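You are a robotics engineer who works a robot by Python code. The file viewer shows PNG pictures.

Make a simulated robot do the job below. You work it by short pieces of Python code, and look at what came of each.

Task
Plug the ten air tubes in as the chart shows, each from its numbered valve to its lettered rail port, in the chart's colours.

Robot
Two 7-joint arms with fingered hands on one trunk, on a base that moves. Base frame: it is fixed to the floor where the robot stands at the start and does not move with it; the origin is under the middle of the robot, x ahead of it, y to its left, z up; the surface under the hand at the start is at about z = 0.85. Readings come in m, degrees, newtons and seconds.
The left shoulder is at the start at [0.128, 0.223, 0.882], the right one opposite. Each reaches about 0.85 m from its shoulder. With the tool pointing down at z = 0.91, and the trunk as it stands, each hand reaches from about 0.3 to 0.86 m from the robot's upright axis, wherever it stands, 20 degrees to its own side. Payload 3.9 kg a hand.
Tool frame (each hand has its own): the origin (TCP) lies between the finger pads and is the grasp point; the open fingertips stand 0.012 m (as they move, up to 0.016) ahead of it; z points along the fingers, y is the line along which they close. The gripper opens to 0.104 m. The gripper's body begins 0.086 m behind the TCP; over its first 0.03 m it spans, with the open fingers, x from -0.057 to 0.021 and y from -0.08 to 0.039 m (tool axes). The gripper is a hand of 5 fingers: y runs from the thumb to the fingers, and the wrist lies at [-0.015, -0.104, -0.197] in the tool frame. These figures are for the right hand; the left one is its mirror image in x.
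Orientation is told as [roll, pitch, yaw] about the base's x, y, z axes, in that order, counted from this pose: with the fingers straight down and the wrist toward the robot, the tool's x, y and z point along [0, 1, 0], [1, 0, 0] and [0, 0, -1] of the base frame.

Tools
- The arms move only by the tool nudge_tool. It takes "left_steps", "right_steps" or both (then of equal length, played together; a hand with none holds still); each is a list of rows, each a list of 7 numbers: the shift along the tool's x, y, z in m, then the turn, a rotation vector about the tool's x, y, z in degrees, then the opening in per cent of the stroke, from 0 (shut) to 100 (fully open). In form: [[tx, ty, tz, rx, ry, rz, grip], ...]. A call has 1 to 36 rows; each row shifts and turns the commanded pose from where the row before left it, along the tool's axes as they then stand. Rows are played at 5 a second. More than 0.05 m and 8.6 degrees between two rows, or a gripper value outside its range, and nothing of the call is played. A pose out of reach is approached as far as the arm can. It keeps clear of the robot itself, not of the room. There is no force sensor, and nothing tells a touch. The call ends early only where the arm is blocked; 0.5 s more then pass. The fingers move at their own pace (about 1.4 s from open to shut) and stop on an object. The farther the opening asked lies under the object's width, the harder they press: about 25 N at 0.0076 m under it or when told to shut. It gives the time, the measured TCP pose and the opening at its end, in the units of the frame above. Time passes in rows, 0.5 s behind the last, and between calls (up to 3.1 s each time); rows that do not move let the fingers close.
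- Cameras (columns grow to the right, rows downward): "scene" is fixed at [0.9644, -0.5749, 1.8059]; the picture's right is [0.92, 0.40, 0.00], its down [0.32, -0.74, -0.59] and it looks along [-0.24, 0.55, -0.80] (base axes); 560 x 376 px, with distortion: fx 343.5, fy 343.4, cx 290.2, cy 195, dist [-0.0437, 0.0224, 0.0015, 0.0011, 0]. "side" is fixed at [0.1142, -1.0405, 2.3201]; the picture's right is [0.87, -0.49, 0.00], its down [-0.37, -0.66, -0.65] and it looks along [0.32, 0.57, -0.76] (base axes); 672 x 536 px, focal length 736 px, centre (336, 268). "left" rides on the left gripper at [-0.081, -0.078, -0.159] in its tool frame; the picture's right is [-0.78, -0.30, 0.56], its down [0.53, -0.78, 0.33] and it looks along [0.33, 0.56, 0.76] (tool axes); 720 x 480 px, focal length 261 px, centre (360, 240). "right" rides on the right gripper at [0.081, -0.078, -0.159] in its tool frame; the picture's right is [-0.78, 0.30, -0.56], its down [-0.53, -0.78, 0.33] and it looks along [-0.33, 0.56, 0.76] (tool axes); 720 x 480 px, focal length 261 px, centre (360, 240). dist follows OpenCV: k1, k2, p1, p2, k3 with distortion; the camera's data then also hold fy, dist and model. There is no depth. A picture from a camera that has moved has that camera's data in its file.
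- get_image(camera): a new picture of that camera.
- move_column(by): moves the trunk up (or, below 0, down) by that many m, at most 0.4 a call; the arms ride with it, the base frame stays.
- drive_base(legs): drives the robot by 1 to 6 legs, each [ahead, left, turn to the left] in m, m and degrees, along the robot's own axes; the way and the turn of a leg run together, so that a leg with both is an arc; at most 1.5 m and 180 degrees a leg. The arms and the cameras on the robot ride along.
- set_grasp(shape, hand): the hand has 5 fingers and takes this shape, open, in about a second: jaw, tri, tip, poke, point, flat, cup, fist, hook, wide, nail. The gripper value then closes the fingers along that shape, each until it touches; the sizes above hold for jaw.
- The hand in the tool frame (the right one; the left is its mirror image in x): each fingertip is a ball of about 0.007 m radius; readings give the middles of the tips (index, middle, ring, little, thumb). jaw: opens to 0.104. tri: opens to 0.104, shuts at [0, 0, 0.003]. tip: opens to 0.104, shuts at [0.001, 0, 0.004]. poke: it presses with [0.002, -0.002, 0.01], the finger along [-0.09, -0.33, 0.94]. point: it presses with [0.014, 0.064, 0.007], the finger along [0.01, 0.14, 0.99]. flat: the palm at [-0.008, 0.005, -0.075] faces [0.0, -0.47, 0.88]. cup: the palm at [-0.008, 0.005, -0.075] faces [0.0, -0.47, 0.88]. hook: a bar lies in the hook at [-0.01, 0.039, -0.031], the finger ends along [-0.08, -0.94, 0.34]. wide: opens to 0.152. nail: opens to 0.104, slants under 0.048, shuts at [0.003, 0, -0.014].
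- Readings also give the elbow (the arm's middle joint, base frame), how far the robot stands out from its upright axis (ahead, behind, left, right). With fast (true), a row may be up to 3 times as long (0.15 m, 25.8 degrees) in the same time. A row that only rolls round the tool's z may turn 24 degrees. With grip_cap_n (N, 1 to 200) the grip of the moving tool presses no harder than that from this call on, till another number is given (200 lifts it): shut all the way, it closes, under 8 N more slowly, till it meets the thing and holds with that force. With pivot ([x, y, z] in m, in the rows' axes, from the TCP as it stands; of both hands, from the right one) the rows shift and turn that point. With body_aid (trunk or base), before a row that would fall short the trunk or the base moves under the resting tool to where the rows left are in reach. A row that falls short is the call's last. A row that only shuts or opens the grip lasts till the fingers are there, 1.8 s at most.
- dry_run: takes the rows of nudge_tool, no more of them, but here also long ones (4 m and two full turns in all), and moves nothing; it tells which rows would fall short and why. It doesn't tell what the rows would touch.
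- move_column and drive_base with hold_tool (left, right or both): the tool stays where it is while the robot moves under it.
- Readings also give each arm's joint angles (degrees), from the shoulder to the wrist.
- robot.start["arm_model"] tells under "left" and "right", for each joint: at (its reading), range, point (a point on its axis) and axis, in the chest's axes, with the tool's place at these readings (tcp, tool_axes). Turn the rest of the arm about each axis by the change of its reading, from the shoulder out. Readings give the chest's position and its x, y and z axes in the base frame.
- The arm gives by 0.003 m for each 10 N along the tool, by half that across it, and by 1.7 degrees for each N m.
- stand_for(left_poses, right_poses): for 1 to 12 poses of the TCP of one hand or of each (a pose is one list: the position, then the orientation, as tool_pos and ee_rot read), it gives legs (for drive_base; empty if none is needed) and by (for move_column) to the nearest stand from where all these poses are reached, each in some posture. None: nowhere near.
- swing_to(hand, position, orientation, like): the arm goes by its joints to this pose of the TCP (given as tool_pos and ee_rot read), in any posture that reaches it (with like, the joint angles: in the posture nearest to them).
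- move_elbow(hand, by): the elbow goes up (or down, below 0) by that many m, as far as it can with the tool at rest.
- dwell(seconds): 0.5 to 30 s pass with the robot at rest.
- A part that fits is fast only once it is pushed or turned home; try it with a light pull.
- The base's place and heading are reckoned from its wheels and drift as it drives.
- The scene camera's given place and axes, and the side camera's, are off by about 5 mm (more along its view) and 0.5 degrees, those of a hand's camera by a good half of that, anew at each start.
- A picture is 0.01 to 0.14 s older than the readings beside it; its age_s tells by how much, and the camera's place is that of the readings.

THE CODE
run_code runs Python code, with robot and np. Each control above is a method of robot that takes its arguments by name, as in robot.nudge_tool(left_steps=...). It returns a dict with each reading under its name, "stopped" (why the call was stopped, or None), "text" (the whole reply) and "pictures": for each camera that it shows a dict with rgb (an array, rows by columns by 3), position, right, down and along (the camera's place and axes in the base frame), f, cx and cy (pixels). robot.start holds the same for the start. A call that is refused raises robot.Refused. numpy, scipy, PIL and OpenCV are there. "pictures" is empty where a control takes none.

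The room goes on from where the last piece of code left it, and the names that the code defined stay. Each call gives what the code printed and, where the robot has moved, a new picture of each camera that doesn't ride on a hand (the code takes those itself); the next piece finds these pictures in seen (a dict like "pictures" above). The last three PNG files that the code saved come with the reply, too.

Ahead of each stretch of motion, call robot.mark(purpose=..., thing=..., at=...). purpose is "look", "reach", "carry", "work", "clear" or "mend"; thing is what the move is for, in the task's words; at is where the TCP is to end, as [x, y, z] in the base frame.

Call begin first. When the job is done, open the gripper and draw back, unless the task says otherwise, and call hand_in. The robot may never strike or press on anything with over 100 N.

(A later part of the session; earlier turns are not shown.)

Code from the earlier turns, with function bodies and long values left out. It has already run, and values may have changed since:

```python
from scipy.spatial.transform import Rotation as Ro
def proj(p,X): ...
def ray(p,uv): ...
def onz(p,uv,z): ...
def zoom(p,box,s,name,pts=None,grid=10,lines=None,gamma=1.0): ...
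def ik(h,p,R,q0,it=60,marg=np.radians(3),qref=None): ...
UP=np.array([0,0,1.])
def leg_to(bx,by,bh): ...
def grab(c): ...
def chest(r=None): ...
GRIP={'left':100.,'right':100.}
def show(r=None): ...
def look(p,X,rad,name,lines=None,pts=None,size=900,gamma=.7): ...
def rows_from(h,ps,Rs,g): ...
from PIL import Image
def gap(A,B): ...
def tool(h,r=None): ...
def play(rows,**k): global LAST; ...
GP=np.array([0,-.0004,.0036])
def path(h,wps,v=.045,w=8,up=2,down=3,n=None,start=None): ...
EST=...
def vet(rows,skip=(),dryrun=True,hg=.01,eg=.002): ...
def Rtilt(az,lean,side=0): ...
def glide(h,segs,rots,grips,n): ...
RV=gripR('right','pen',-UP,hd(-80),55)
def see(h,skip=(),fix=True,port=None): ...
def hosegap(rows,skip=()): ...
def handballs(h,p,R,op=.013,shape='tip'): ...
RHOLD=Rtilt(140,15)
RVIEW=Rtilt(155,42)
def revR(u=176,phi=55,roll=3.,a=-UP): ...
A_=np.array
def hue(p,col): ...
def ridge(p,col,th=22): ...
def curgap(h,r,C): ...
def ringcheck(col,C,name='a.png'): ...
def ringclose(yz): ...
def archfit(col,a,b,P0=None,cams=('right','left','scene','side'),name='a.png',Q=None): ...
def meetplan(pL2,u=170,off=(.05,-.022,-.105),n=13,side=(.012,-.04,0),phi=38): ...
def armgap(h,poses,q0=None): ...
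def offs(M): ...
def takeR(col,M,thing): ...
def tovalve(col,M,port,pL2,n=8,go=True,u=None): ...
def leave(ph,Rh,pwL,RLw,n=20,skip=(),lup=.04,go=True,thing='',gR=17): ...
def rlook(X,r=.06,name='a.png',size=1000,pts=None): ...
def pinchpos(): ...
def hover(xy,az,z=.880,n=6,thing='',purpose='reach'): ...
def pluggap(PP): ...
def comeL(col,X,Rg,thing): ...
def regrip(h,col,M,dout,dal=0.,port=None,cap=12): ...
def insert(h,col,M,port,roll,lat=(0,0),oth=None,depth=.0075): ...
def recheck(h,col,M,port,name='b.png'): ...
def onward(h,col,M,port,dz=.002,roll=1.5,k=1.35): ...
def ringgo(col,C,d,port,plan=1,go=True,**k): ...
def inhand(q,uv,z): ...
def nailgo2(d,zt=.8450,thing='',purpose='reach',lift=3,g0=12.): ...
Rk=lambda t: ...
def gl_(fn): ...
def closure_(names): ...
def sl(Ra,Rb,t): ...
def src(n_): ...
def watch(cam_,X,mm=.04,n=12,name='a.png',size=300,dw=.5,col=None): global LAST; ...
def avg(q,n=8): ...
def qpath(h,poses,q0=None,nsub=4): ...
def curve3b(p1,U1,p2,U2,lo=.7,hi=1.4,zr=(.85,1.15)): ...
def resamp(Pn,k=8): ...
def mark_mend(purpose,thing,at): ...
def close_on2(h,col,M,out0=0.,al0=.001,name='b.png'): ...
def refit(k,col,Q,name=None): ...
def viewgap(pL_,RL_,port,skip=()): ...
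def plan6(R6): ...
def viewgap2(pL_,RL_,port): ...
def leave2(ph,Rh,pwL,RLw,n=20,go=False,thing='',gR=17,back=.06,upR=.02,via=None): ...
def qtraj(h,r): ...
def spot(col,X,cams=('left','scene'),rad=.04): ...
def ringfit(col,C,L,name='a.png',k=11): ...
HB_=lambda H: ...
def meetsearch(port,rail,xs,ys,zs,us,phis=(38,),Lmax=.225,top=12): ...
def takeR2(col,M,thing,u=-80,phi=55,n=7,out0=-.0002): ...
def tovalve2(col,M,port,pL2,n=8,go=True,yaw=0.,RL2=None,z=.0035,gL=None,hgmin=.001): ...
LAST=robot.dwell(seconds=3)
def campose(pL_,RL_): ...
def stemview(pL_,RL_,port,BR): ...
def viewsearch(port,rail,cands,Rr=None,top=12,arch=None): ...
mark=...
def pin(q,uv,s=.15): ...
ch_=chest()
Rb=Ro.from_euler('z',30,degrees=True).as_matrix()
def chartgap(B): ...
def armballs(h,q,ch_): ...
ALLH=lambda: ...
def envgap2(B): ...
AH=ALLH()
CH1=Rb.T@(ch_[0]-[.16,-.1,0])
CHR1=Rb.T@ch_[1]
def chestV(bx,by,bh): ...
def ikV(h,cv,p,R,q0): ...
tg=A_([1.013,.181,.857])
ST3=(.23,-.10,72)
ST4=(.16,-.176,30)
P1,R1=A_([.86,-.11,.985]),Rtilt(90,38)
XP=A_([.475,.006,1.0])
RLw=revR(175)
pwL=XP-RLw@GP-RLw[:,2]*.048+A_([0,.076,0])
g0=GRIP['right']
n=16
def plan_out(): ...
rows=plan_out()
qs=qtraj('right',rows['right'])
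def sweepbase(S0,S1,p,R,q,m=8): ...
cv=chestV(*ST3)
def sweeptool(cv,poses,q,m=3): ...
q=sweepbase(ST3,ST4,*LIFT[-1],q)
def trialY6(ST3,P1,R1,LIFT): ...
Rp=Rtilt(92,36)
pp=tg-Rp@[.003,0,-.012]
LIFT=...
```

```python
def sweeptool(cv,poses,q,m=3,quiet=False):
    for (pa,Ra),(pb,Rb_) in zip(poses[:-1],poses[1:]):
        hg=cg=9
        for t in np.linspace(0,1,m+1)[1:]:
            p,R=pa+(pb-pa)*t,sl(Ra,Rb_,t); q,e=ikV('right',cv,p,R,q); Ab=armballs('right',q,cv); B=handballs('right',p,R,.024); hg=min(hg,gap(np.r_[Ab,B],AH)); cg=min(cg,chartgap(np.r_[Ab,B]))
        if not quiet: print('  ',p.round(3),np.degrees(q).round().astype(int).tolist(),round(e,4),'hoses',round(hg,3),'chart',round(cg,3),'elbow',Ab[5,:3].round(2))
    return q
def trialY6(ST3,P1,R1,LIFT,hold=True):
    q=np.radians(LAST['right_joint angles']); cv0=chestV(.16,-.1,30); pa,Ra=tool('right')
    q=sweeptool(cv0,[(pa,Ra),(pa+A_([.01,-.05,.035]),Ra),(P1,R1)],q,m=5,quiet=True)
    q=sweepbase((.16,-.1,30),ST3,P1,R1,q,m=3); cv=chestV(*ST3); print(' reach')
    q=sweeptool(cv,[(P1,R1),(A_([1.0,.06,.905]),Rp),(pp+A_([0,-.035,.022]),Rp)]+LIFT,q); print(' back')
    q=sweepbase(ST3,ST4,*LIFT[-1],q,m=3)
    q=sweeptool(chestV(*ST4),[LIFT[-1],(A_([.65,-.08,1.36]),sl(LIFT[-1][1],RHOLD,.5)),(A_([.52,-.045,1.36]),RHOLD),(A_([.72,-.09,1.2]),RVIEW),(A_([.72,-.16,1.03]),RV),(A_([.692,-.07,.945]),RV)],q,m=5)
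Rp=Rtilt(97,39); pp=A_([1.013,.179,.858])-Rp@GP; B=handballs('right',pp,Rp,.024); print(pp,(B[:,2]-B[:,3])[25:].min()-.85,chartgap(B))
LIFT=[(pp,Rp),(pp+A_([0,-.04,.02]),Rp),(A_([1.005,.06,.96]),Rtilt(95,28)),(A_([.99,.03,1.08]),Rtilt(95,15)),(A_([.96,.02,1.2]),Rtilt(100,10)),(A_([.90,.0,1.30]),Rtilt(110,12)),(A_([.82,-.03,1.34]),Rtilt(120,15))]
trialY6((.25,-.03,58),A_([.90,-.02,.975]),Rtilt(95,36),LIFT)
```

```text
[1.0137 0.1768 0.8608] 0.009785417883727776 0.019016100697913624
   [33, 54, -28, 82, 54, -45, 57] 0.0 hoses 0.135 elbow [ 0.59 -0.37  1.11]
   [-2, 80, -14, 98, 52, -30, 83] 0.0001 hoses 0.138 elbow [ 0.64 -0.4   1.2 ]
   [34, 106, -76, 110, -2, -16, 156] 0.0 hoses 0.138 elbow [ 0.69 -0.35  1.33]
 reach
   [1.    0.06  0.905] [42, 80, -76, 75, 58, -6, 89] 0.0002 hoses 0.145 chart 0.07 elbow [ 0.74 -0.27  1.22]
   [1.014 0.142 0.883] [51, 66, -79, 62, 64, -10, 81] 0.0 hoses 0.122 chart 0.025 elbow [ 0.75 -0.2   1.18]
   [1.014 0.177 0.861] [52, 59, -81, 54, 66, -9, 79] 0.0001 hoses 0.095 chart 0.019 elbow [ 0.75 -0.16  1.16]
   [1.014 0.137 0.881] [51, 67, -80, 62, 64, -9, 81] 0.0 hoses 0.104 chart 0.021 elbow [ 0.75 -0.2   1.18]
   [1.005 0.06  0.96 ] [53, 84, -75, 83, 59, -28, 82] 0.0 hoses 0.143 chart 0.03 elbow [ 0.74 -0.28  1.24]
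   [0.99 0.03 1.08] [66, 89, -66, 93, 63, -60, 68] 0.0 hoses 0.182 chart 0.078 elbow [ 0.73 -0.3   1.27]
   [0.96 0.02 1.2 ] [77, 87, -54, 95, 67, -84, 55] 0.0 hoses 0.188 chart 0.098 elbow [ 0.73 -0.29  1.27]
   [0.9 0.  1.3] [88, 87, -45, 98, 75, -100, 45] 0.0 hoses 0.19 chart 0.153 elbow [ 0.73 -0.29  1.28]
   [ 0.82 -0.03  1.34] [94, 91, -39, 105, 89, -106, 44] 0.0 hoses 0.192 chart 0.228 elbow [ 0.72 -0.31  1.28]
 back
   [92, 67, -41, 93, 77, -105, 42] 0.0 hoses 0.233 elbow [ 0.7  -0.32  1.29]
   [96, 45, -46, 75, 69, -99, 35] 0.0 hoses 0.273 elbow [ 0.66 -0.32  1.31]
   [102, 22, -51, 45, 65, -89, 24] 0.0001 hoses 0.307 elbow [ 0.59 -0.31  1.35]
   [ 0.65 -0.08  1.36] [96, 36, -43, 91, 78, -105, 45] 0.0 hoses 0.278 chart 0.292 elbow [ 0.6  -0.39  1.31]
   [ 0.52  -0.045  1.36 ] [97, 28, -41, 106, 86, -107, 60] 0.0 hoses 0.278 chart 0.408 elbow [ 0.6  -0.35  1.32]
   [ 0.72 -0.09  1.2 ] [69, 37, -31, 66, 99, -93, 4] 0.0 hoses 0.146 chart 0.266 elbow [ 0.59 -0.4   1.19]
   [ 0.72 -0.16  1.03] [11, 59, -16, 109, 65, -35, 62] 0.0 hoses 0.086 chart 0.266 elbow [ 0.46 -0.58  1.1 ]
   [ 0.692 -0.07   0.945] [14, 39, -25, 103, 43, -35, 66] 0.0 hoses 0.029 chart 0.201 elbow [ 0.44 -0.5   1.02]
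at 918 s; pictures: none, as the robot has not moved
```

```python
def trialOut(ST3,P1,R1):
    q=np.radians(LAST['right_joint angles']); cv0=chestV(.16,-.1,30); pa,Ra=tool('right')
    q=sweeptool(cv0,[(pa,Ra),(pa+A_([.01,-.05,.035]),Ra),(P1,R1)],q,m=6)
    q=sweepbase((.16,-.1,30),ST3,P1,R1,q,m=5); cv=chestV(*ST3); print(' reach')
    q=sweeptool(cv,[(P1,R1),(A_([1.0,.07,.90]),Rp),(pp+A_([0,-.035,.022]),Rp),(pp,Rp)],q)
trialOut((.25,-.03,58),A_([.935,.02,.935]),Rp)
trialOut((.24,-.04,60),A_([.945,.02,.93]),Rtilt(97,42))
print(robot.dry_run(right_steps=[[0,0,-.01,0,0,0,0]])['text'])
```

```text
[ 0.703 -0.085  0.974] [5, 57, -18, 107, 61, -27, 61] 0.0 hoses 0.014 chart 0.176 elbow [ 0.44 -0.51  1.08]
   [0.935 0.02  0.935] [63, 19, -35, 22, 72, -36, 11] 0.0001 hoses 0.036 chart 0.114 elbow [ 0.57 -0.23  1.14]
   [49, 36, -37, 51, 65, -38, 34] 0.0001 hoses 0.11 elbow [ 0.59 -0.29  1.1 ]
   [38, 49, -34, 66, 63, -36, 46] 0.0 hoses 0.124 elbow [ 0.62 -0.32  1.1 ]
   [24, 62, -30, 78, 61, -31, 58] 0.0 hoses 0.134 elbow [ 0.64 -0.34  1.13]
   [3, 76, -22, 88, 56, -21, 78] 0.0 hoses 0.14 elbow [ 0.67 -0.35  1.18]
   [-63, 81, 32, 96, 32, -13, 110] 0.0 hoses 0.141 elbow [ 0.7  -0.34  1.23]
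 reach
   [1.   0.07 0.9 ] [-64, 105, 17, 82, -5, -8, 170] 0.0352 hoses 0.151 chart 0.059 elbow [ 0.75 -0.24  1.29]
   [1.014 0.142 0.883] [-64, 119, 12, 81, 8, -10, 170] 0.0742 hoses 0.166 chart 0.025 elbow [ 0.76 -0.17  1.32]
   [1.014 0.177 0.861] [-64, 127, 8, 78, 17, -6, 170] 0.1054 hoses 0.163 chart 0.019 elbow [ 0.76 -0.12  1.34]
   [ 0.703 -0.085  0.974] [5, 57, -18, 107, 61, -27, 61] 0.0 hoses 0.014 chart 0.176 elbow [ 0.44 -0.51  1.08]
   [0.945 0.02  0.93 ] [66, 17, -39, 11, 88, -34, -1] 0.031 hoses 0.037 chart 0.111 elbow [ 0.57 -0.22  1.16]
   [53, 37, -44, 43, 79, -32, 26] 0.0 hoses 0.115 elbow [ 0.6  -0.28  1.12]
   [43, 52, -45, 61, 76, -28, 41] 0.0 hoses 0.133 elbow [ 0.62 -0.32  1.12]
   [31, 65, -43, 73, 73, -22, 55] 0.0 hoses 0.143 elbow [ 0.65 -0.34  1.15]
   [14, 79, -39, 83, 62, -12, 78] 0.0001 hoses 0.149 elbow [ 0.68 -0.34  1.2 ]
   [87, 94, -126, 91, -19, -7, 170] 0.0002 hoses 0.151 elbow [ 0.71 -0.32  1.26]
 reach
   [1.   0.07 0.9 ] [64, 79, -103, 72, 12, -2, 142] 0.0001 hoses 0.155 chart 0.059 elbow [ 0.74 -0.25  1.23]
   [1.014 0.142 0.883] [70, 66, -112, 59, 17, -2, 143] 0.0 hoses 0.133 chart 0.025 elbow [ 0.75 -0.18  1.21]
   [1.014 0.177 0.861] [67, 58, -110, 51, 18, -1, 144] 0.0 hoses 0.106 chart 0.019 elbow [ 0.75 -0.14  1.19]
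every row is in reach
right fingertips at the last pose, as now bent (base frame): [[0.698, 0.117, 0.944], [0.708, 0.06, 0.97], [0.712, 0.045, 0.961], [0.714, 0.034, 0.954], [0.678, 0.107, 0.943]]
at 918 s; pictures: scene, side
```

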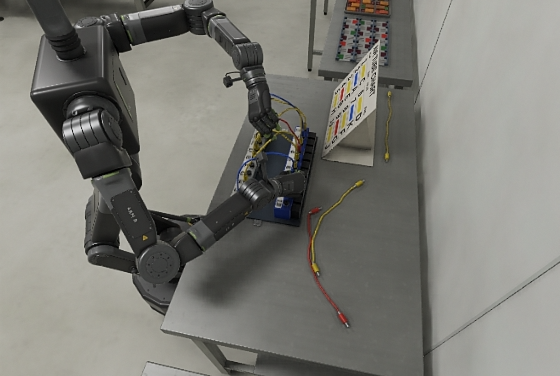

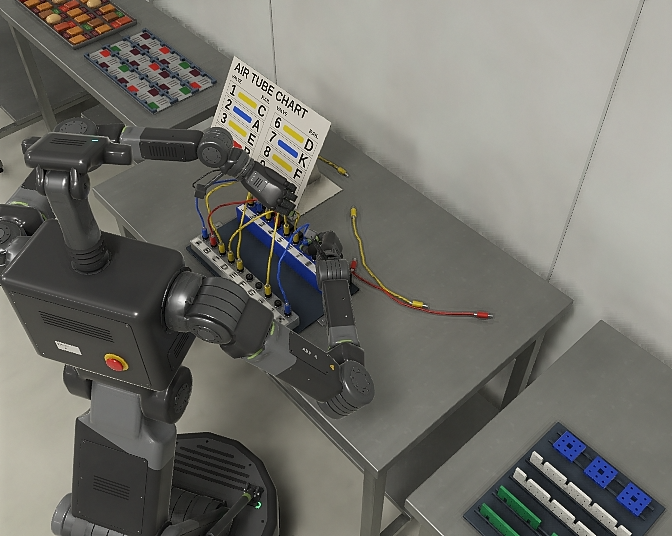

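```python
def ride(S0,S1,p,R):
    Rz=Ro.from_euler('z',S1[2]-S0[2],degrees=True).as_matrix(); return A_([S1[0],S1[1],0])+Rz@(p-[S0[0],S0[1],0]),Rz@R
def trialRide(ST3,P2,R2):
    S0=(.16,-.1,30); P1,R1=ride(ST3,S0,P2,R2); q=np.radians(LAST['right_joint angles']); cv0=chestV(*S0); pa,Ra=tool('right')
    q=sweeptool(cv0,[(pa,Ra),(pa+A_([.01,-.05,.035]),Ra),(P1,R1)],q,m=6); cv=chestV(*ST3)
    g=[]
    for t in np.linspace(0,1,6):
        S=A_(S0)*(1-t)+A_(ST3)*t; B=np.r_[armballs('right',q,chestV(*S)),handballs('right',*ride(S0,S,P1,R1),.024)]; g.append((round(gap(B,AH),3),round(chartgap(B),3)))
    print(' ride',A_(g).min(0))
    q=sweeptool(cv,[(P2,R2),(A_([.995,.07,.91]),Rp),(pp+A_([0,-.035,.022]),Rp),(pp,Rp)],q,m=6); return q
for ST,P2,R2 in [((.25,-.03,58),A_([.86,.0,1.0]),Rtilt(98,38)),((.25,-.03,58),A_([.92,.0,.97]),Rtilt(97,36)),((.25,-.0,54),A_([.88,.01,.99]),Rtilt(97,36))]:
    print(ST); q=trialRide(ST,P2,R2)
```

```text
(0.25, -0.03, 58)
   [ 0.703 -0.085  0.974] [5, 57, -18, 107, 61, -27, 61] 0.0 hoses 0.014 chart 0.176 elbow [ 0.44 -0.51  1.08]
   [ 0.713 -0.36   1.   ] [-55, 58, 47, 118, 51, -39, 74] 0.0 hoses 0.084 chart 0.26 elbow [ 0.31 -0.6   1.16]
 ride [0.121 0.112]
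   [0.995 0.07  0.91 ] [7, 73, -26, 76, 65, -18, 68] 0.0 hoses 0.123 chart 0.064 elbow [ 0.72 -0.28  1.17]
   [1.014 0.142 0.883] [25, 58, -31, 62, 62, -24, 56] 0.0 hoses 0.088 chart 0.025 elbow [ 0.72 -0.21  1.11]
   [1.014 0.177 0.861] [31, 51, -33, 53, 61, -23, 53] 0.0 hoses 0.056 chart 0.019 elbow [ 0.71 -0.17  1.09]
(0.25, -0.03, 58)
   [ 0.703 -0.085  0.974] [5, 57, -18, 107, 61, -27, 61] 0.0 hoses 0.014 chart 0.176 elbow [ 0.44 -0.51  1.08]
   [ 0.766 -0.388  0.97 ] [-50, 66, 38, 104, 55, -33, 72] 0.0001 hoses 0.09 chart 0.261 elbow [ 0.35 -0.59  1.18]
 ride [0.147 0.126]
   [0.995 0.07  0.91 ] [5, 72, -22, 76, 65, -19, 66] 0.0001 hoses 0.146 chart 0.064 elbow [ 0.71 -0.29  1.16]
   [1.014 0.142 0.883] [24, 57, -28, 62, 62, -25, 55] 0.0 hoses 0.085 chart 0.025 elbow [ 0.72 -0.21  1.1 ]
   [1.014 0.177 0.861] [30, 50, -30, 53, 60, -24, 51] 0.0 hoses 0.053 chart 0.019 elbow [ 0.71 -0.17  1.09]
(0.25, -0.0, 54)
   [ 0.703 -0.085  0.974] [5, 57, -18, 107, 61, -27, 61] 0.0 hoses 0.014 chart 0.176 elbow [ 0.44 -0.51  1.08]
   [ 0.74  -0.347  0.99 ] [-49, 64, 40, 113, 53, -38, 73] 0.0001 hoses 0.083 chart 0.257 elbow [ 0.34 -0.59  1.17]
 ride [0.122 0.106]
   [0.995 0.07  0.91 ] [11, 70, -26, 75, 73, -20, 55] 0.0001 hoses 0.126 chart 0.064 elbow [ 0.7  -0.27  1.15]
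   [1.014 0.142 0.883] [28, 55, -31, 60, 67, -25, 48] 0.0 hoses 0.074 chart 0.025 elbow [ 0.71 -0.2   1.1 ]
   [1.014 0.177 0.861] [33, 49, -33, 52, 65, -24, 45] 0.0002 hoses 0.041 chart 0.019 elbow [ 0.7  -0.16  1.09]
at 918 s; pictures: none, as the robot has not moved
```

```python
def trialRide2(ST3,P2,R2):
    S0=(.16,-.1,30); P1,R1=ride(ST3,S0,P2,R2); q=np.radians(LAST['right_joint angles']); cv0=chestV(*S0); pa,Ra=tool('right'); qs=[]
    for cv,poses in ((cv0,[(pa,Ra),(pa+A_([.01,-.05,.035]),Ra),(P1,R1)]),(chestV(*ST3),[(P2,R2),(A_([.995,.07,.91]),Rp),(pp+A_([0,-.035,.022]),Rp),(pp,Rp)])):
        for (p0,R0),(p1,R1_) in zip(poses[:-1],poses[1:]):
            for t in np.linspace(0,1,7)[1:]: q,e=ikV('right',cv,p0+(p1-p0)*t,sl(R0,R1_,t),q); qs.append(np.degrees(q))
    qs=A_(qs); return P1.round(3),qs[11].round().astype(int).tolist(),'q2max',qs[:,1].max().round(),'q6',np.abs(qs[:,5]).min().round(),'travel',np.abs(np.diff(qs,axis=0)).sum().round(),qs[-1].round().astype(int).tolist(),round(gap(armballs('right',q,chestV(*ST3)),AH),3)
for P2 in (A_([.86,.02,.98]),A_([.92,.03,.95])):
  for az,lean in ((98,25),(110,35),(120,40),(128,45),(128,30)):
    print(az,lean,*trialRide2((.25,-.03,58),P2,Rtilt(az,lean)))
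```

```text
98 25 [ 0.722 -0.342  0.98 ] [-44, 65, 35, 119, 41, -54, 81] q2max 76.0 q6 20.0 travel 583.0 [30, 50, -29, 53, 59, -25, 51] 0.052
110 35 [ 0.722 -0.342  0.98 ] [-58, 66, 44, 111, 66, -31, 58] q2max 84.0 q6 12.0 travel 641.0 [31, 51, -33, 53, 61, -23, 53] 0.057
120 40 [ 0.722 -0.342  0.98 ] [-56, 67, 42, 103, 100, -29, 21] q2max 128.0 q6 3.0 travel 648.0 [-64, 128, 2, 70, 121, 15, 69] 0.189
128 45 [ 0.722 -0.342  0.98 ] [-48, 68, 36, 94, 122, -37, -3] q2max 85.0 q6 7.0 travel 824.0 [37, 55, -49, 54, 64, -18, 61] 0.073
128 30 [ 0.722 -0.342  0.98 ] [-24, 120, -36, 102, 71, 23, 77] q2max 128.0 q6 0.0 travel 634.0 [-64, 128, 3, 69, 119, 15, 70] 0.189
98 25 [ 0.78  -0.362  0.95 ] [-34, 73, 20, 103, 44, -43, 80] q2max 76.0 q6 22.0 travel 463.0 [29, 48, -25, 53, 58, -26, 49] 0.047
110 35 [ 0.78  -0.362  0.95 ] [-54, 79, 31, 95, 83, -18, 47] q2max 123.0 q6 3.0 travel 644.0 [-64, 120, 13, 85, 9, -17, 170] 0.147
120 40 [ 0.78  -0.362  0.95 ] [-35, 75, 18, 85, 120, -28, 2] q2max 82.0 q6 11.0 travel 679.0 [34, 53, -40, 53, 63, -21, 56] 0.064
128 45 [ 0.78  -0.362  0.95 ] [-18, 70, 10, 74, 127, -43, -13] q2max 79.0 q6 12.0 travel 697.0 [35, 54, -43, 54, 63, -20, 58] 0.067
128 30 [ 0.78  -0.362  0.95 ] [-37, 83, 16, 85, 120, -28, -3] q2max 86.0 q6 14.0 travel 687.0 [33, 52, -37, 54, 62, -22, 55] 0.061
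at 918 s; pictures: none, as the robot has not moved
```

```python
ST3=(.25,-.03,58); S0=(.16,-.1,30); P2,R2=A_([.92,.02,.96]),Rtilt(92,24); P1,R1=ride(ST3,S0,P2,R2); print(P1,trialRide2(ST3,P2,R2))
n=19; pL,RL=tool('left'); d=pwL-pL; pa,Ra=tool('right'); b=-Ra[:,2]*.06*A_([1,1,.6])+UP*.018
rows={'right':[[0,0,0,0,0,0,27.]]+glide('right',[(b,0,6,3),(np.r_[(P1-pa-b)[:2],0],2,n-2,5),(UP*(P1[2]-pa[2]-b[2]),n-8,8,4)],[(R1,2,n-2,4)],[(.01,27),(n,25)],n),
      'left':[[0,0,0,0,0,0,24.]]+glide('left',[(A_([d[0],0,0]),0,15,5),(A_([0,d[1],0]),3,n-4,5),(UP*d[2],n-10,10,4)],[(RLw,0,n-2,5)],[(1,24),(5,24),(n,45)],n)}
ok=vet(rows,skip=('7',)); hg=hosegap(rows); print(hosegap(rows,skip=('7',)), qtraj('right',rows['right'])[::3].round())
if ok and hg>.001:
    mark('clear','blue tube 7, let go and draw back',P1); play(rows); EST['right']=EST['left']=None; show()
```

```text
[ 0.775  -0.3704  0.96  ] (array([ 0.775, -0.37 ,  0.96 ]), [-34, 71, 23, 107, 40, -51, 85], 'q2max', np.float64(74.0), 'q6', np.float64(22.0), 'travel', np.float64(501.0), [29, 48, -26, 53, 58, -26, 49], np.float64(0.048))
20 rows; hands gap 0.038 at 0 env {'right': (0.006, 0), 'left': (0.123, 19)}
  right margin 31.0 joint 4 jump 4.0 min|q6| 29.0 err 0.0001 end [-31, 69, 23, 107, 40, -52, 83] row max 0.025 3.6
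  left margin 7.0 joint 4 jump 6.0 min|q6| 11.0 err 0.0001 end [81, 57, -108, 133, 61, -11, -57] row max 0.024 1.4
  hoses {'right': (0.016, 2, '7'), 'left': (0.026, 1, '5')}
  hoses {'right': (0.035, 0, '6'), 'left': (0.026, 1, '5')}
0.026 [[  8.  45. -22. 104.  49. -30.  63.]
 [  6.  51. -19. 107.  53. -29.  63.]
 [ -1.  59. -11. 111.  53. -33.  70.]
 [-12.  65.   0. 113.  48. -37.  78.]
 [-24.  69.  14. 112.  46. -42.  81.]
 [-31.  69.  22. 109.  44. -48.  81.]
 [-31.  69.  23. 107.  40. -52.  83.]]
left: p [0.4321 0.0851 1.0294] open 0.046 q [81.8, 56.5, -108.0, 133.1, 63.0, -10.6, -57.7] elbow [0.091 0.422 1.234]
right: p [ 0.7727 -0.3712  0.9607] open 0.0265 q [-31.0, 67.4, 23.8, 107.9, 39.1, -54.0, 82.4] elbow [ 0.387 -0.578  1.158]
t 924.1 stopped None chest z 1.2661
at 924 s; pictures: scene, side
```

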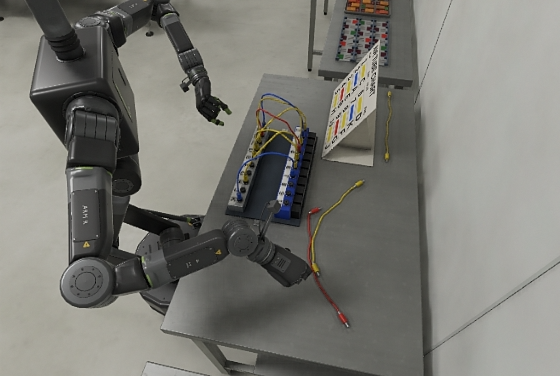

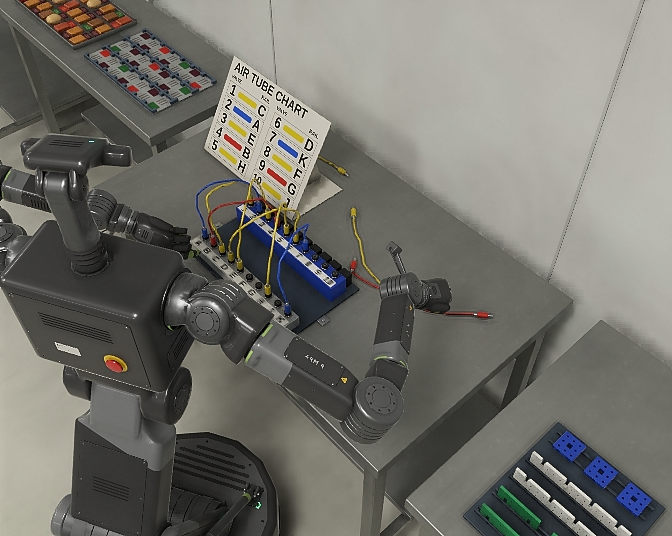

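```python
qL=see('left',fix=False); qd_=grab('side'); qs_=grab('scene'); qR=see('right',fix=False)
Image.fromarray((255*(qL['rgb']/255.)**.7).astype(np.uint8)).resize((1440,960)).save('a.png')
Image.fromarray((255*(qR['rgb']/255.)**.7).astype(np.uint8)).resize((1440,960)).save('c.png')
# planned footprint on the floor and trunk outline at table height
t=np.linspace(0,2*np.pi,40); pts=np.r_[np.c_[.25+.3*np.cos(t),-.03+.3*np.sin(t),np.full(40,.1)],np.c_[.16+.28*np.cos(t),-.1+.28*np.sin(t),np.full(40,.15)]]
zoom(qd_,(0,200,450,536),3,'b.png',pts=proj(qd_,pts),gamma=.6)
for z in (.85,.9,.95,1.0): print(z,(Rb.T@(onz(qd_,(183,398),z)-[.16,-.1,0])).round(3))
print(leg_to(*ST3),LAST['stands out'])
```

```text
0.85 [ 0.033 -0.07   0.85 ]
0.9 [ 0.008 -0.091  0.9  ]
0.95 [-0.017 -0.111  0.95 ]
1.0 [-0.043 -0.132  1.   ]
[0.11698442134481508, -0.014832307625227944, 28.015250878668354] [0.427, 0.31, 0.554, 0.613]
at 924 s; pictures: a.png, c.png, b.png
```

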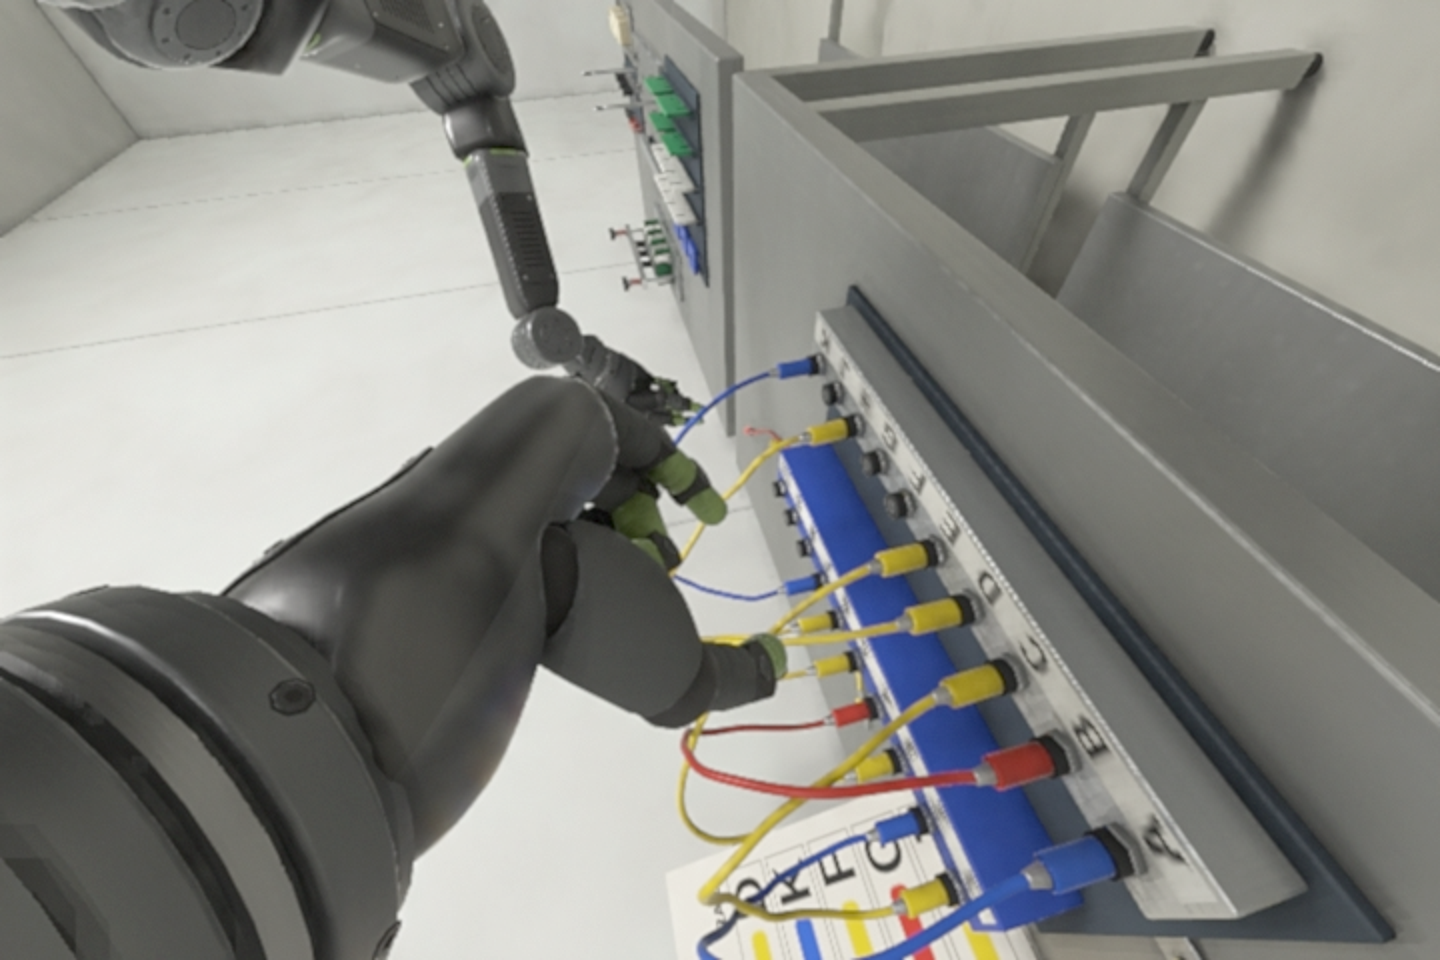

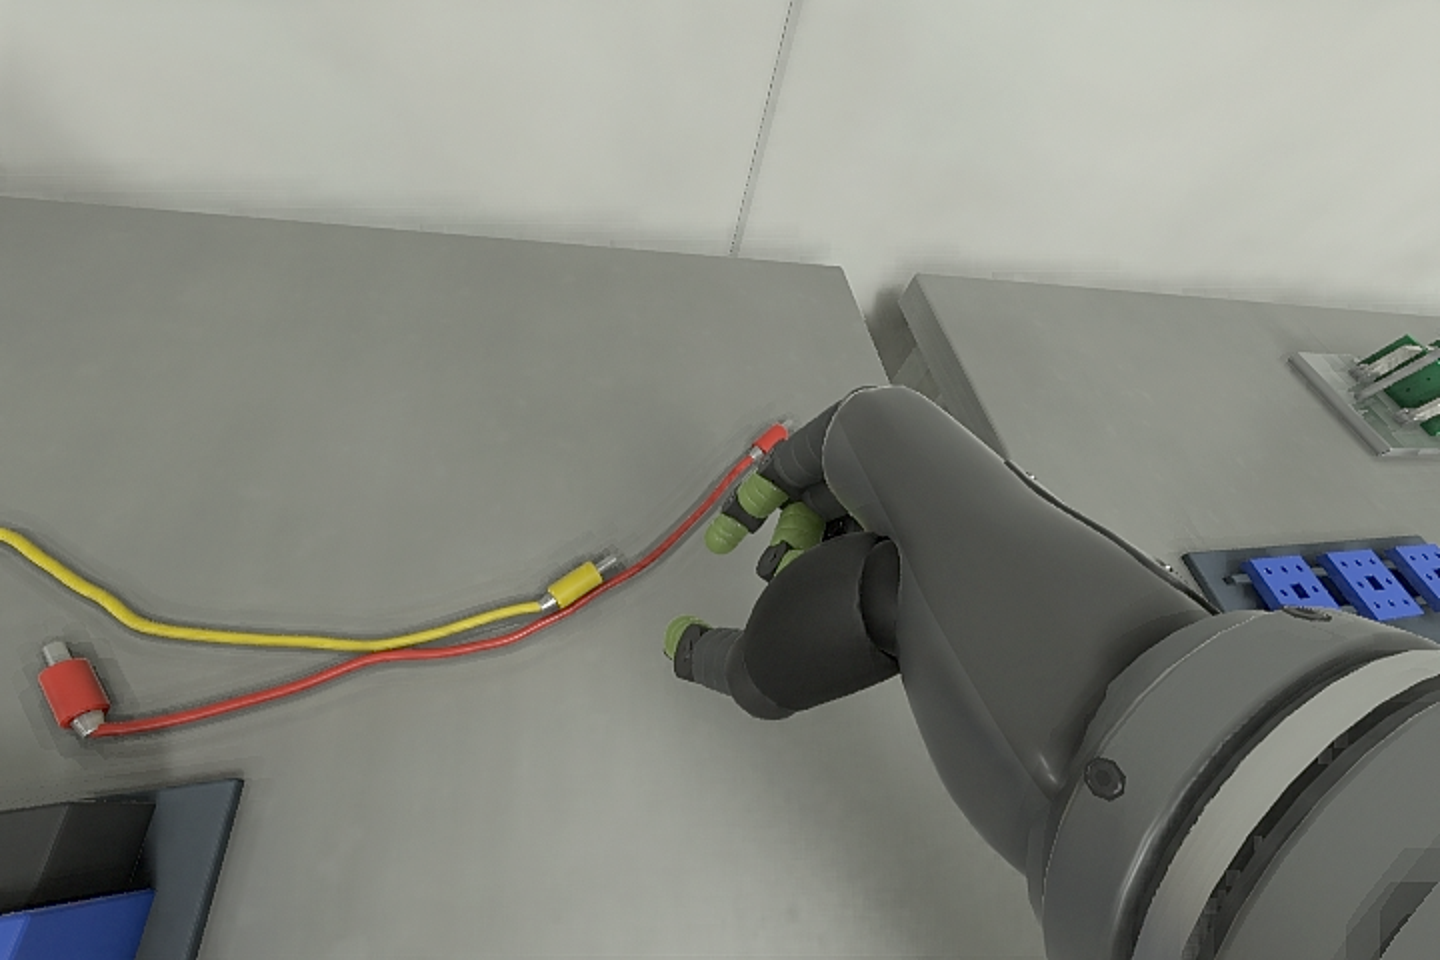

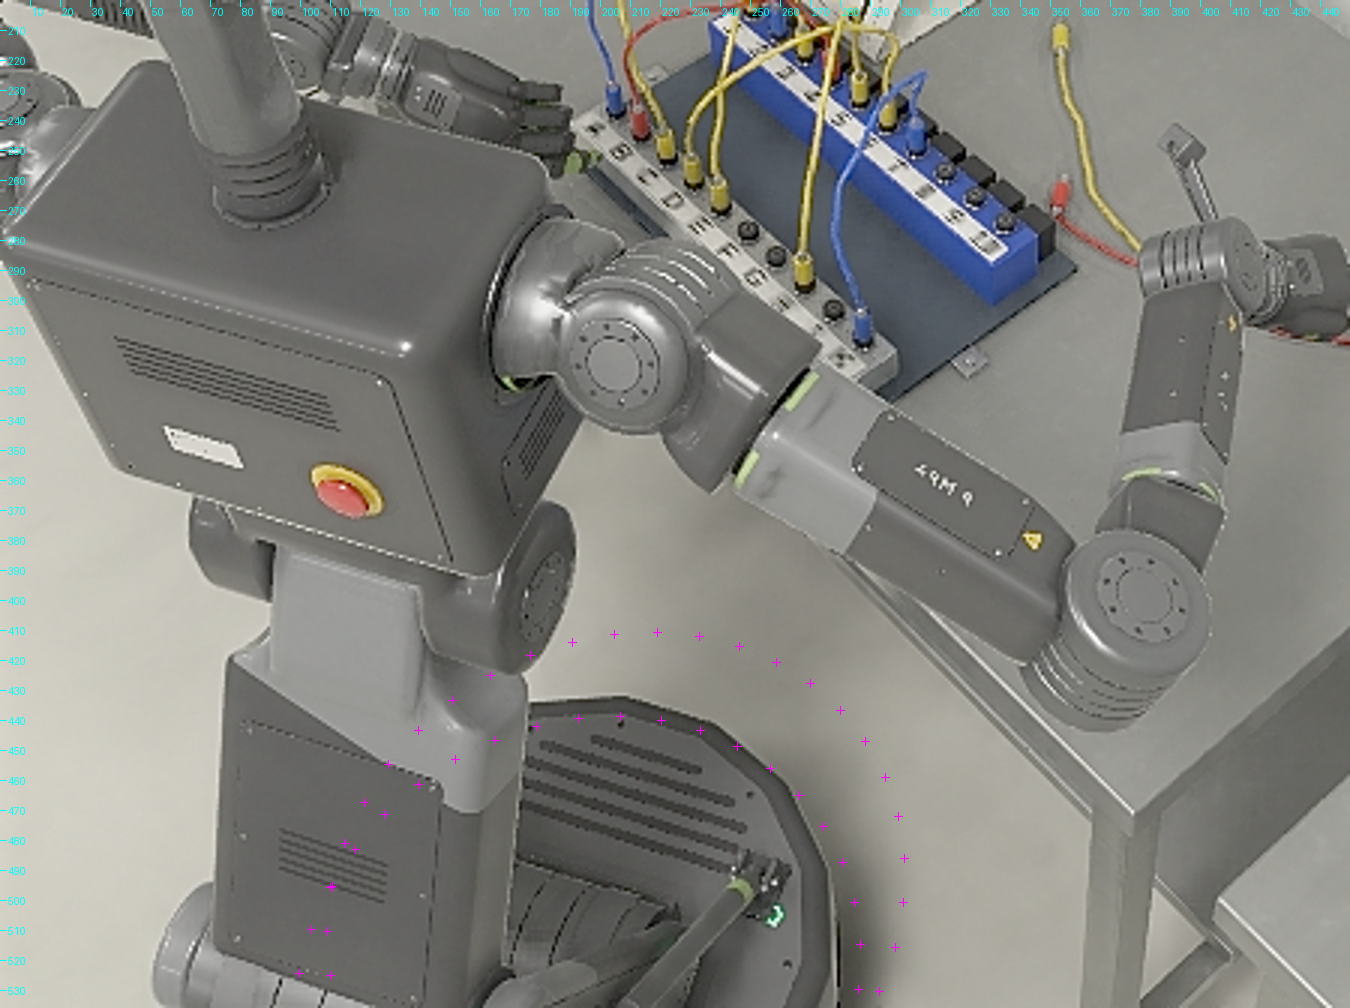

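```python
print('foot',onz(qL,(657,32),0).round(3))
for Y in (-.48,-.52,-.55):
    d=ray(qL,(555,96.5)); P_=qL['position']+d*(Y-qL['position'][1])/d[1]; print(P_.round(3),onz(qL,(719,184),P_[2]).round(3))
print('side view: leg/crossbar',[ (lambda d:(qd_['position']+d*(-.53-qd_['position'][1])/d[1]).round(3))(ray(qd_,uv)) for uv in [(378,530),(405,513)]])
```

```text
foot [ 0.473 -0.522  0.   ]
[ 0.595 -0.48   0.298] [ 0.596 -0.045  0.298]
[ 0.615 -0.52   0.252] [ 0.615 -0.059  0.252]
[ 0.63  -0.55   0.218] [ 0.63  -0.069  0.218]
side view: leg/crossbar [array([ 0.503, -0.53 ,  0.323]), array([ 0.615, -0.53 ,  0.257])]
at 924 s; pictures: none, as the robot has not moved
```

```python
mark('reach','yellow tube behind the chart',P2)
LAST=robot.drive_base(legs=[leg_to(*ST3)]); EST['right']=EST['left']=None; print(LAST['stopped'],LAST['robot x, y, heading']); show()
qR=see('right',fix=False); Image.fromarray(qR['rgb']).resize((1440,960)).save('a.png')
print(src('see')); print(src('landfix')); print(src('camW')); print(src('odoRt'))
```

```text
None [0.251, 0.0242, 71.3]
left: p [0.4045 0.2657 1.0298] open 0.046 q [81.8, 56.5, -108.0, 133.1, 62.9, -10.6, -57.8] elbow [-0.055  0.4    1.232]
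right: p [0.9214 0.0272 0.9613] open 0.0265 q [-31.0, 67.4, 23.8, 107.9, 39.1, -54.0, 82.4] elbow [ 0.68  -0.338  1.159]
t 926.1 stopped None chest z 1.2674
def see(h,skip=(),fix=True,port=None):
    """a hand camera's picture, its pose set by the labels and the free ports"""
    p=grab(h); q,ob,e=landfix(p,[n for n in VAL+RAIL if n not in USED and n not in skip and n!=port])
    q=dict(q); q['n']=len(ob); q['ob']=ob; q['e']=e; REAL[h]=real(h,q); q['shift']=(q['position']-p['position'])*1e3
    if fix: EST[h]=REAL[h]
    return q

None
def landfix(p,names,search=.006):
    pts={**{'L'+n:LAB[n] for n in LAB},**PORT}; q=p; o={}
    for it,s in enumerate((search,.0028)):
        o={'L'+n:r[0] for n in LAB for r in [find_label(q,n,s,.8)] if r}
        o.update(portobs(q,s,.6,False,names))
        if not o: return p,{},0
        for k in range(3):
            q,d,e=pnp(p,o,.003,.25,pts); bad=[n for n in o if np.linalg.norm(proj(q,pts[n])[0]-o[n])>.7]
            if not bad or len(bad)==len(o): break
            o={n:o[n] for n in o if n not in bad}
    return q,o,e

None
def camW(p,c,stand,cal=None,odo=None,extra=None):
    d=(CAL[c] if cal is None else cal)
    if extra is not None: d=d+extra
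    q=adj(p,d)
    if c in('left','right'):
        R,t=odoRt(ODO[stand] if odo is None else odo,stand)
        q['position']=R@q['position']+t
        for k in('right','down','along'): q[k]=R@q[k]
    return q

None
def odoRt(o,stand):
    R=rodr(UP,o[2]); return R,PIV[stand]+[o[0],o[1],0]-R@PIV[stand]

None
at 926 s; pictures: scene, side, a.png
```

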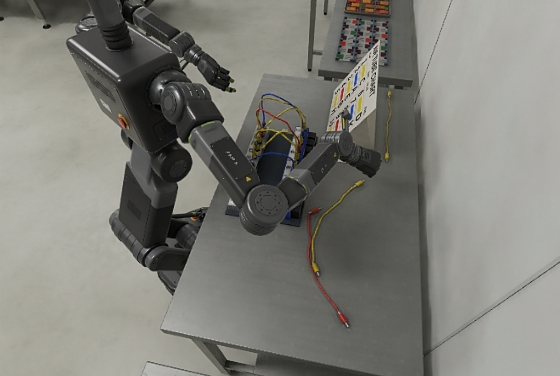

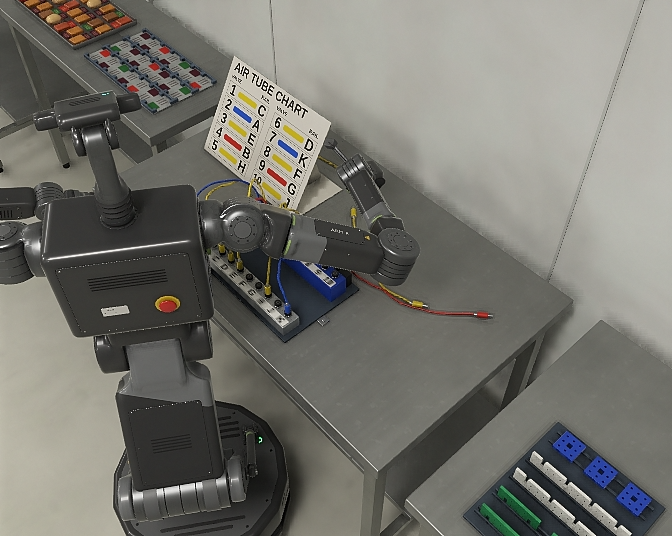

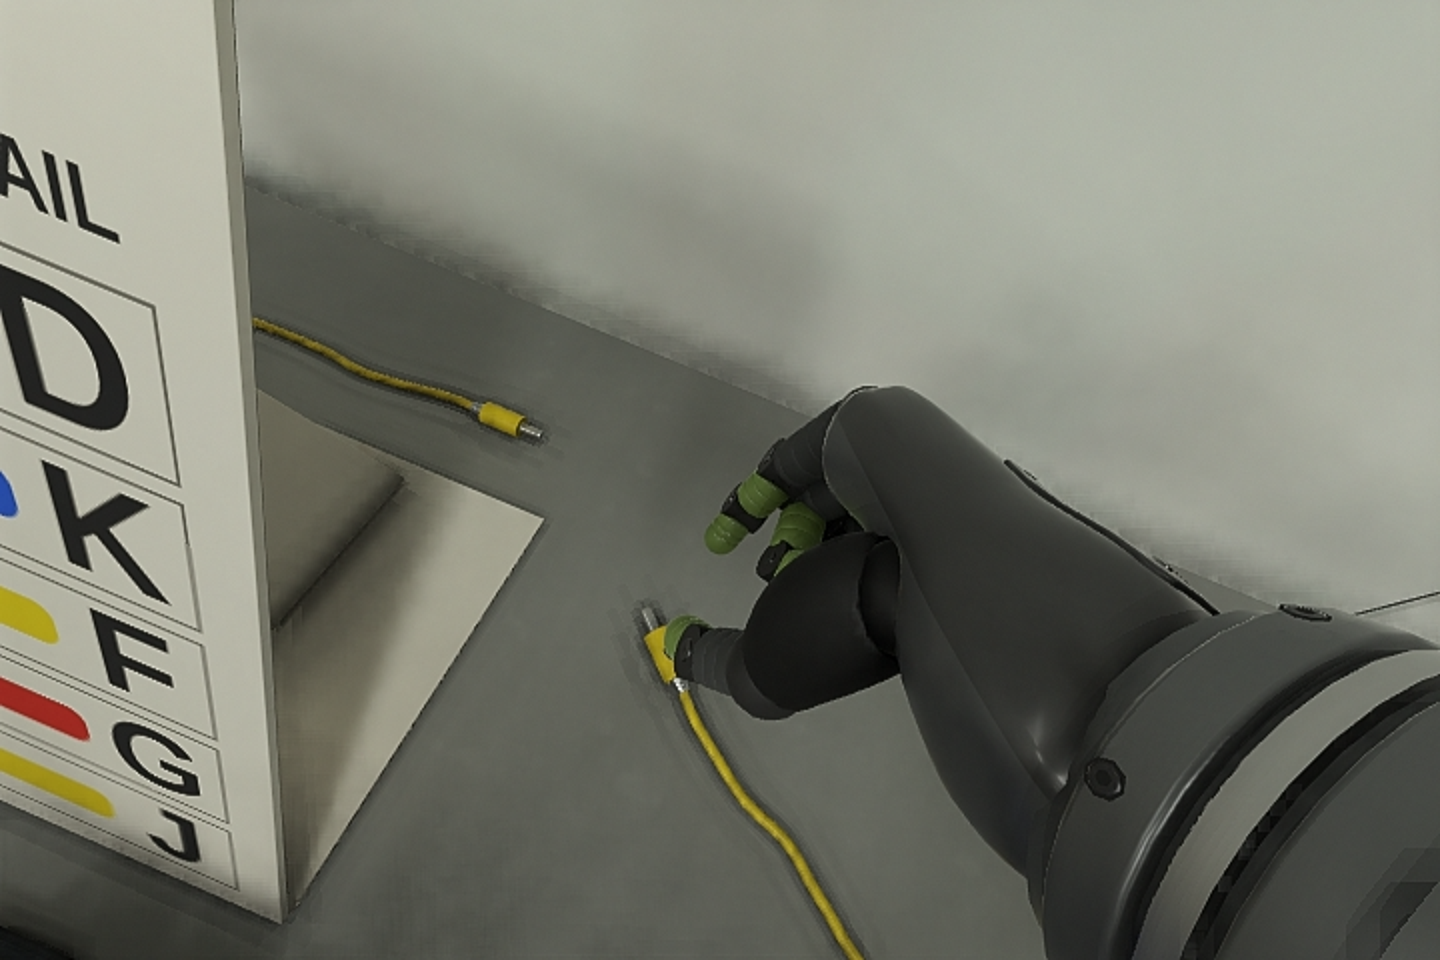

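```python
print('plate corner',onz(qR,(272.5,259.3),.853).round(4),'bottom right',onz(qR,(141,461),.853).round(4),'plug',onz(qR,(251,210),.857).round(4),'stem',onz(qR,(268,217.3),.857).round(4),'ferrule',onz(qR,(237.5,203.5),.857).round(4))
print(src('fit_lying')); print(src('lying'))
look(avg(qR),A_([1.013,.181,.857]),45,'a.png',size=900)
```

```text
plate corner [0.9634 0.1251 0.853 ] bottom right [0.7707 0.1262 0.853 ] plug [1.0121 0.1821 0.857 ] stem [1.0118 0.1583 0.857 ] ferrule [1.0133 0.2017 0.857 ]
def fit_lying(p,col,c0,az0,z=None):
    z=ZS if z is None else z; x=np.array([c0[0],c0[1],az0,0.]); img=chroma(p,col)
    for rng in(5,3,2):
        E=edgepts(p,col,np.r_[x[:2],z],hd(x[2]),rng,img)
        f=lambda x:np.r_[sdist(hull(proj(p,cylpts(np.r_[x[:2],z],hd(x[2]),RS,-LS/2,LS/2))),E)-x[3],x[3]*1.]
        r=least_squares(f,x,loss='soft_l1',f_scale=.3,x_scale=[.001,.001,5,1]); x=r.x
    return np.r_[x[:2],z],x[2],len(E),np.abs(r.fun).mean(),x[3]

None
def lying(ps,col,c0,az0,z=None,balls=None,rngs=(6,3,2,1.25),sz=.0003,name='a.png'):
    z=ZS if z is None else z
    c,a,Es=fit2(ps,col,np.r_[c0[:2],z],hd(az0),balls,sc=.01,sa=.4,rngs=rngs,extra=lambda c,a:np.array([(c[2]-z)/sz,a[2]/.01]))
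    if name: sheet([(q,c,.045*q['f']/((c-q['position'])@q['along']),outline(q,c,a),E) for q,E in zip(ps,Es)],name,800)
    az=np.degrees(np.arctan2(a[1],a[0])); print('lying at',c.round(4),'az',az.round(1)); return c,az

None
at 926 s; pictures: a.png
```

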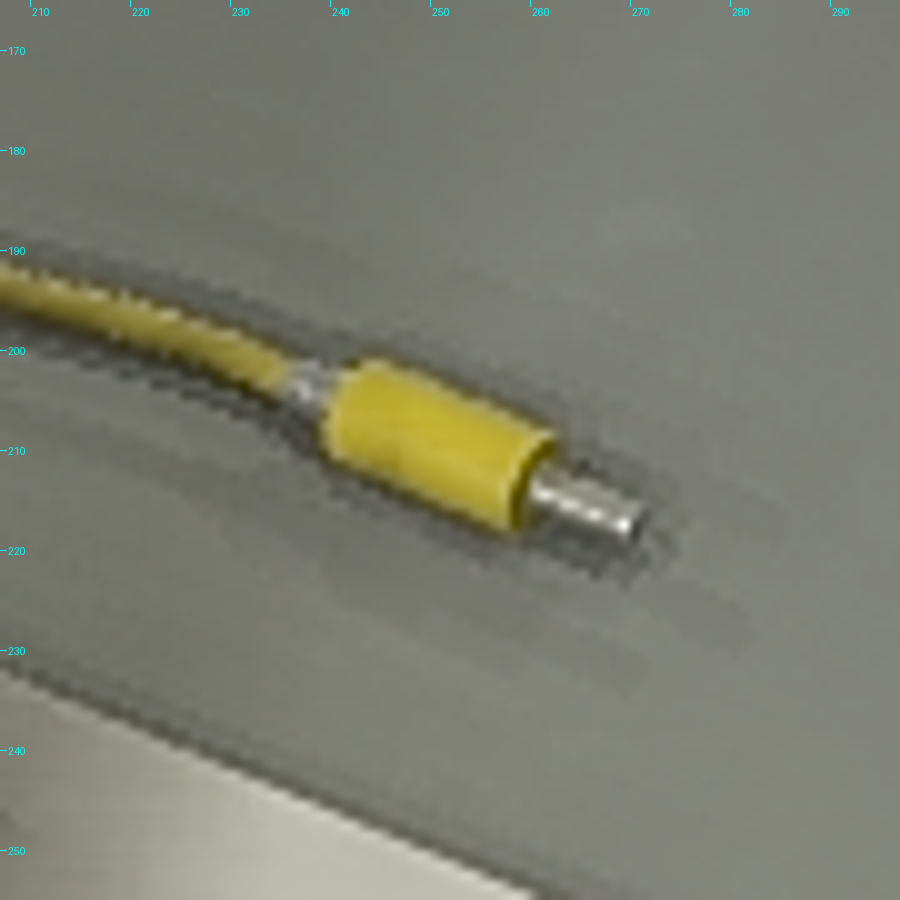

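```python
def vetR(ps,Rs,g,h='right'):
    cv=chest(); q=np.radians(LAST[h+'_joint angles']); out=[]
    for p,R,g_ in zip(ps,Rs,np.broadcast_to(g,len(ps))):
        q,e=ikV(h,cv,p,R,q); Ab=armballs(h,q,cv); B=handballs(h,p,R,max(.013,g_*.00104)); out.append((gap(np.r_[Ab,B],ALLH()),chartgap(B),chartgap(Ab),(B[:,2]-B[:,3]).min()-.85,np.degrees(q[1]),abs(np.degrees(q[5]))))
    out=A_(out); print('  hoses',out[:,0].min().round(3),'chart hand/arm',out[:,1].min().round(3),out[:,2].min().round(3),'table',out[:,3].min().round(3),'q2 max',out[:,4].max().round(),'q6 min',out[:,5].min().round()); return out
Rp=Rtilt(95,39); pp=A_([1.012,.180,.858])-Rp@GP; hov=pp+A_([0,-.035,.022])
ps,Rs,g=path('right',[(A_([.995,.075,.912]),sl(tool('right')[1],Rp,.75),26),(hov,Rp,26)],v=.025,w=5,up=3,down=4); rows={'right':rows_from('right',ps,Rs,26.)}
ok=vet(rows,eg=-1); o=vetR(ps,Rs,26)
if ok and o[:,0].min()>.03 and o[:,1:3].min()>.012:
    mark('reach','yellow tube behind the chart',pp); play(rows); EST['right']=None; show()
    qR=rlook(A_([1.012,.175,.857]),r=.06)
```

```text
11 rows; hands gap 0.452 at 0 env {'right': (-0.226, 10)}
  right margin 35.0 joint 1 jump 8.0 min|q6| 30.0 err 0.0001 end [18, 54, -17, 66, 52, -30, 59] row max 0.024 2.6
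  hoses 0.075 chart hand/arm 0.02 0.085 table 0.022 q2 max 70.0 q6 min 30.0
left: p [0.4062 0.2681 1.0289] open 0.046 q [81.8, 56.5, -108.0, 133.1, 62.9, -10.5, -57.8] elbow [-0.055  0.4    1.232]
right: p [1.0125 0.1429 0.8835] open 0.0265 q [17.0, 53.1, -13.8, 66.2, 51.7, -30.3, 57.7] elbow [ 0.704 -0.205  1.081]
t 929.2 stopped None chest z 1.2672
0 [0. 0. 0.]
at 929 s; pictures: scene, side, a.png
```

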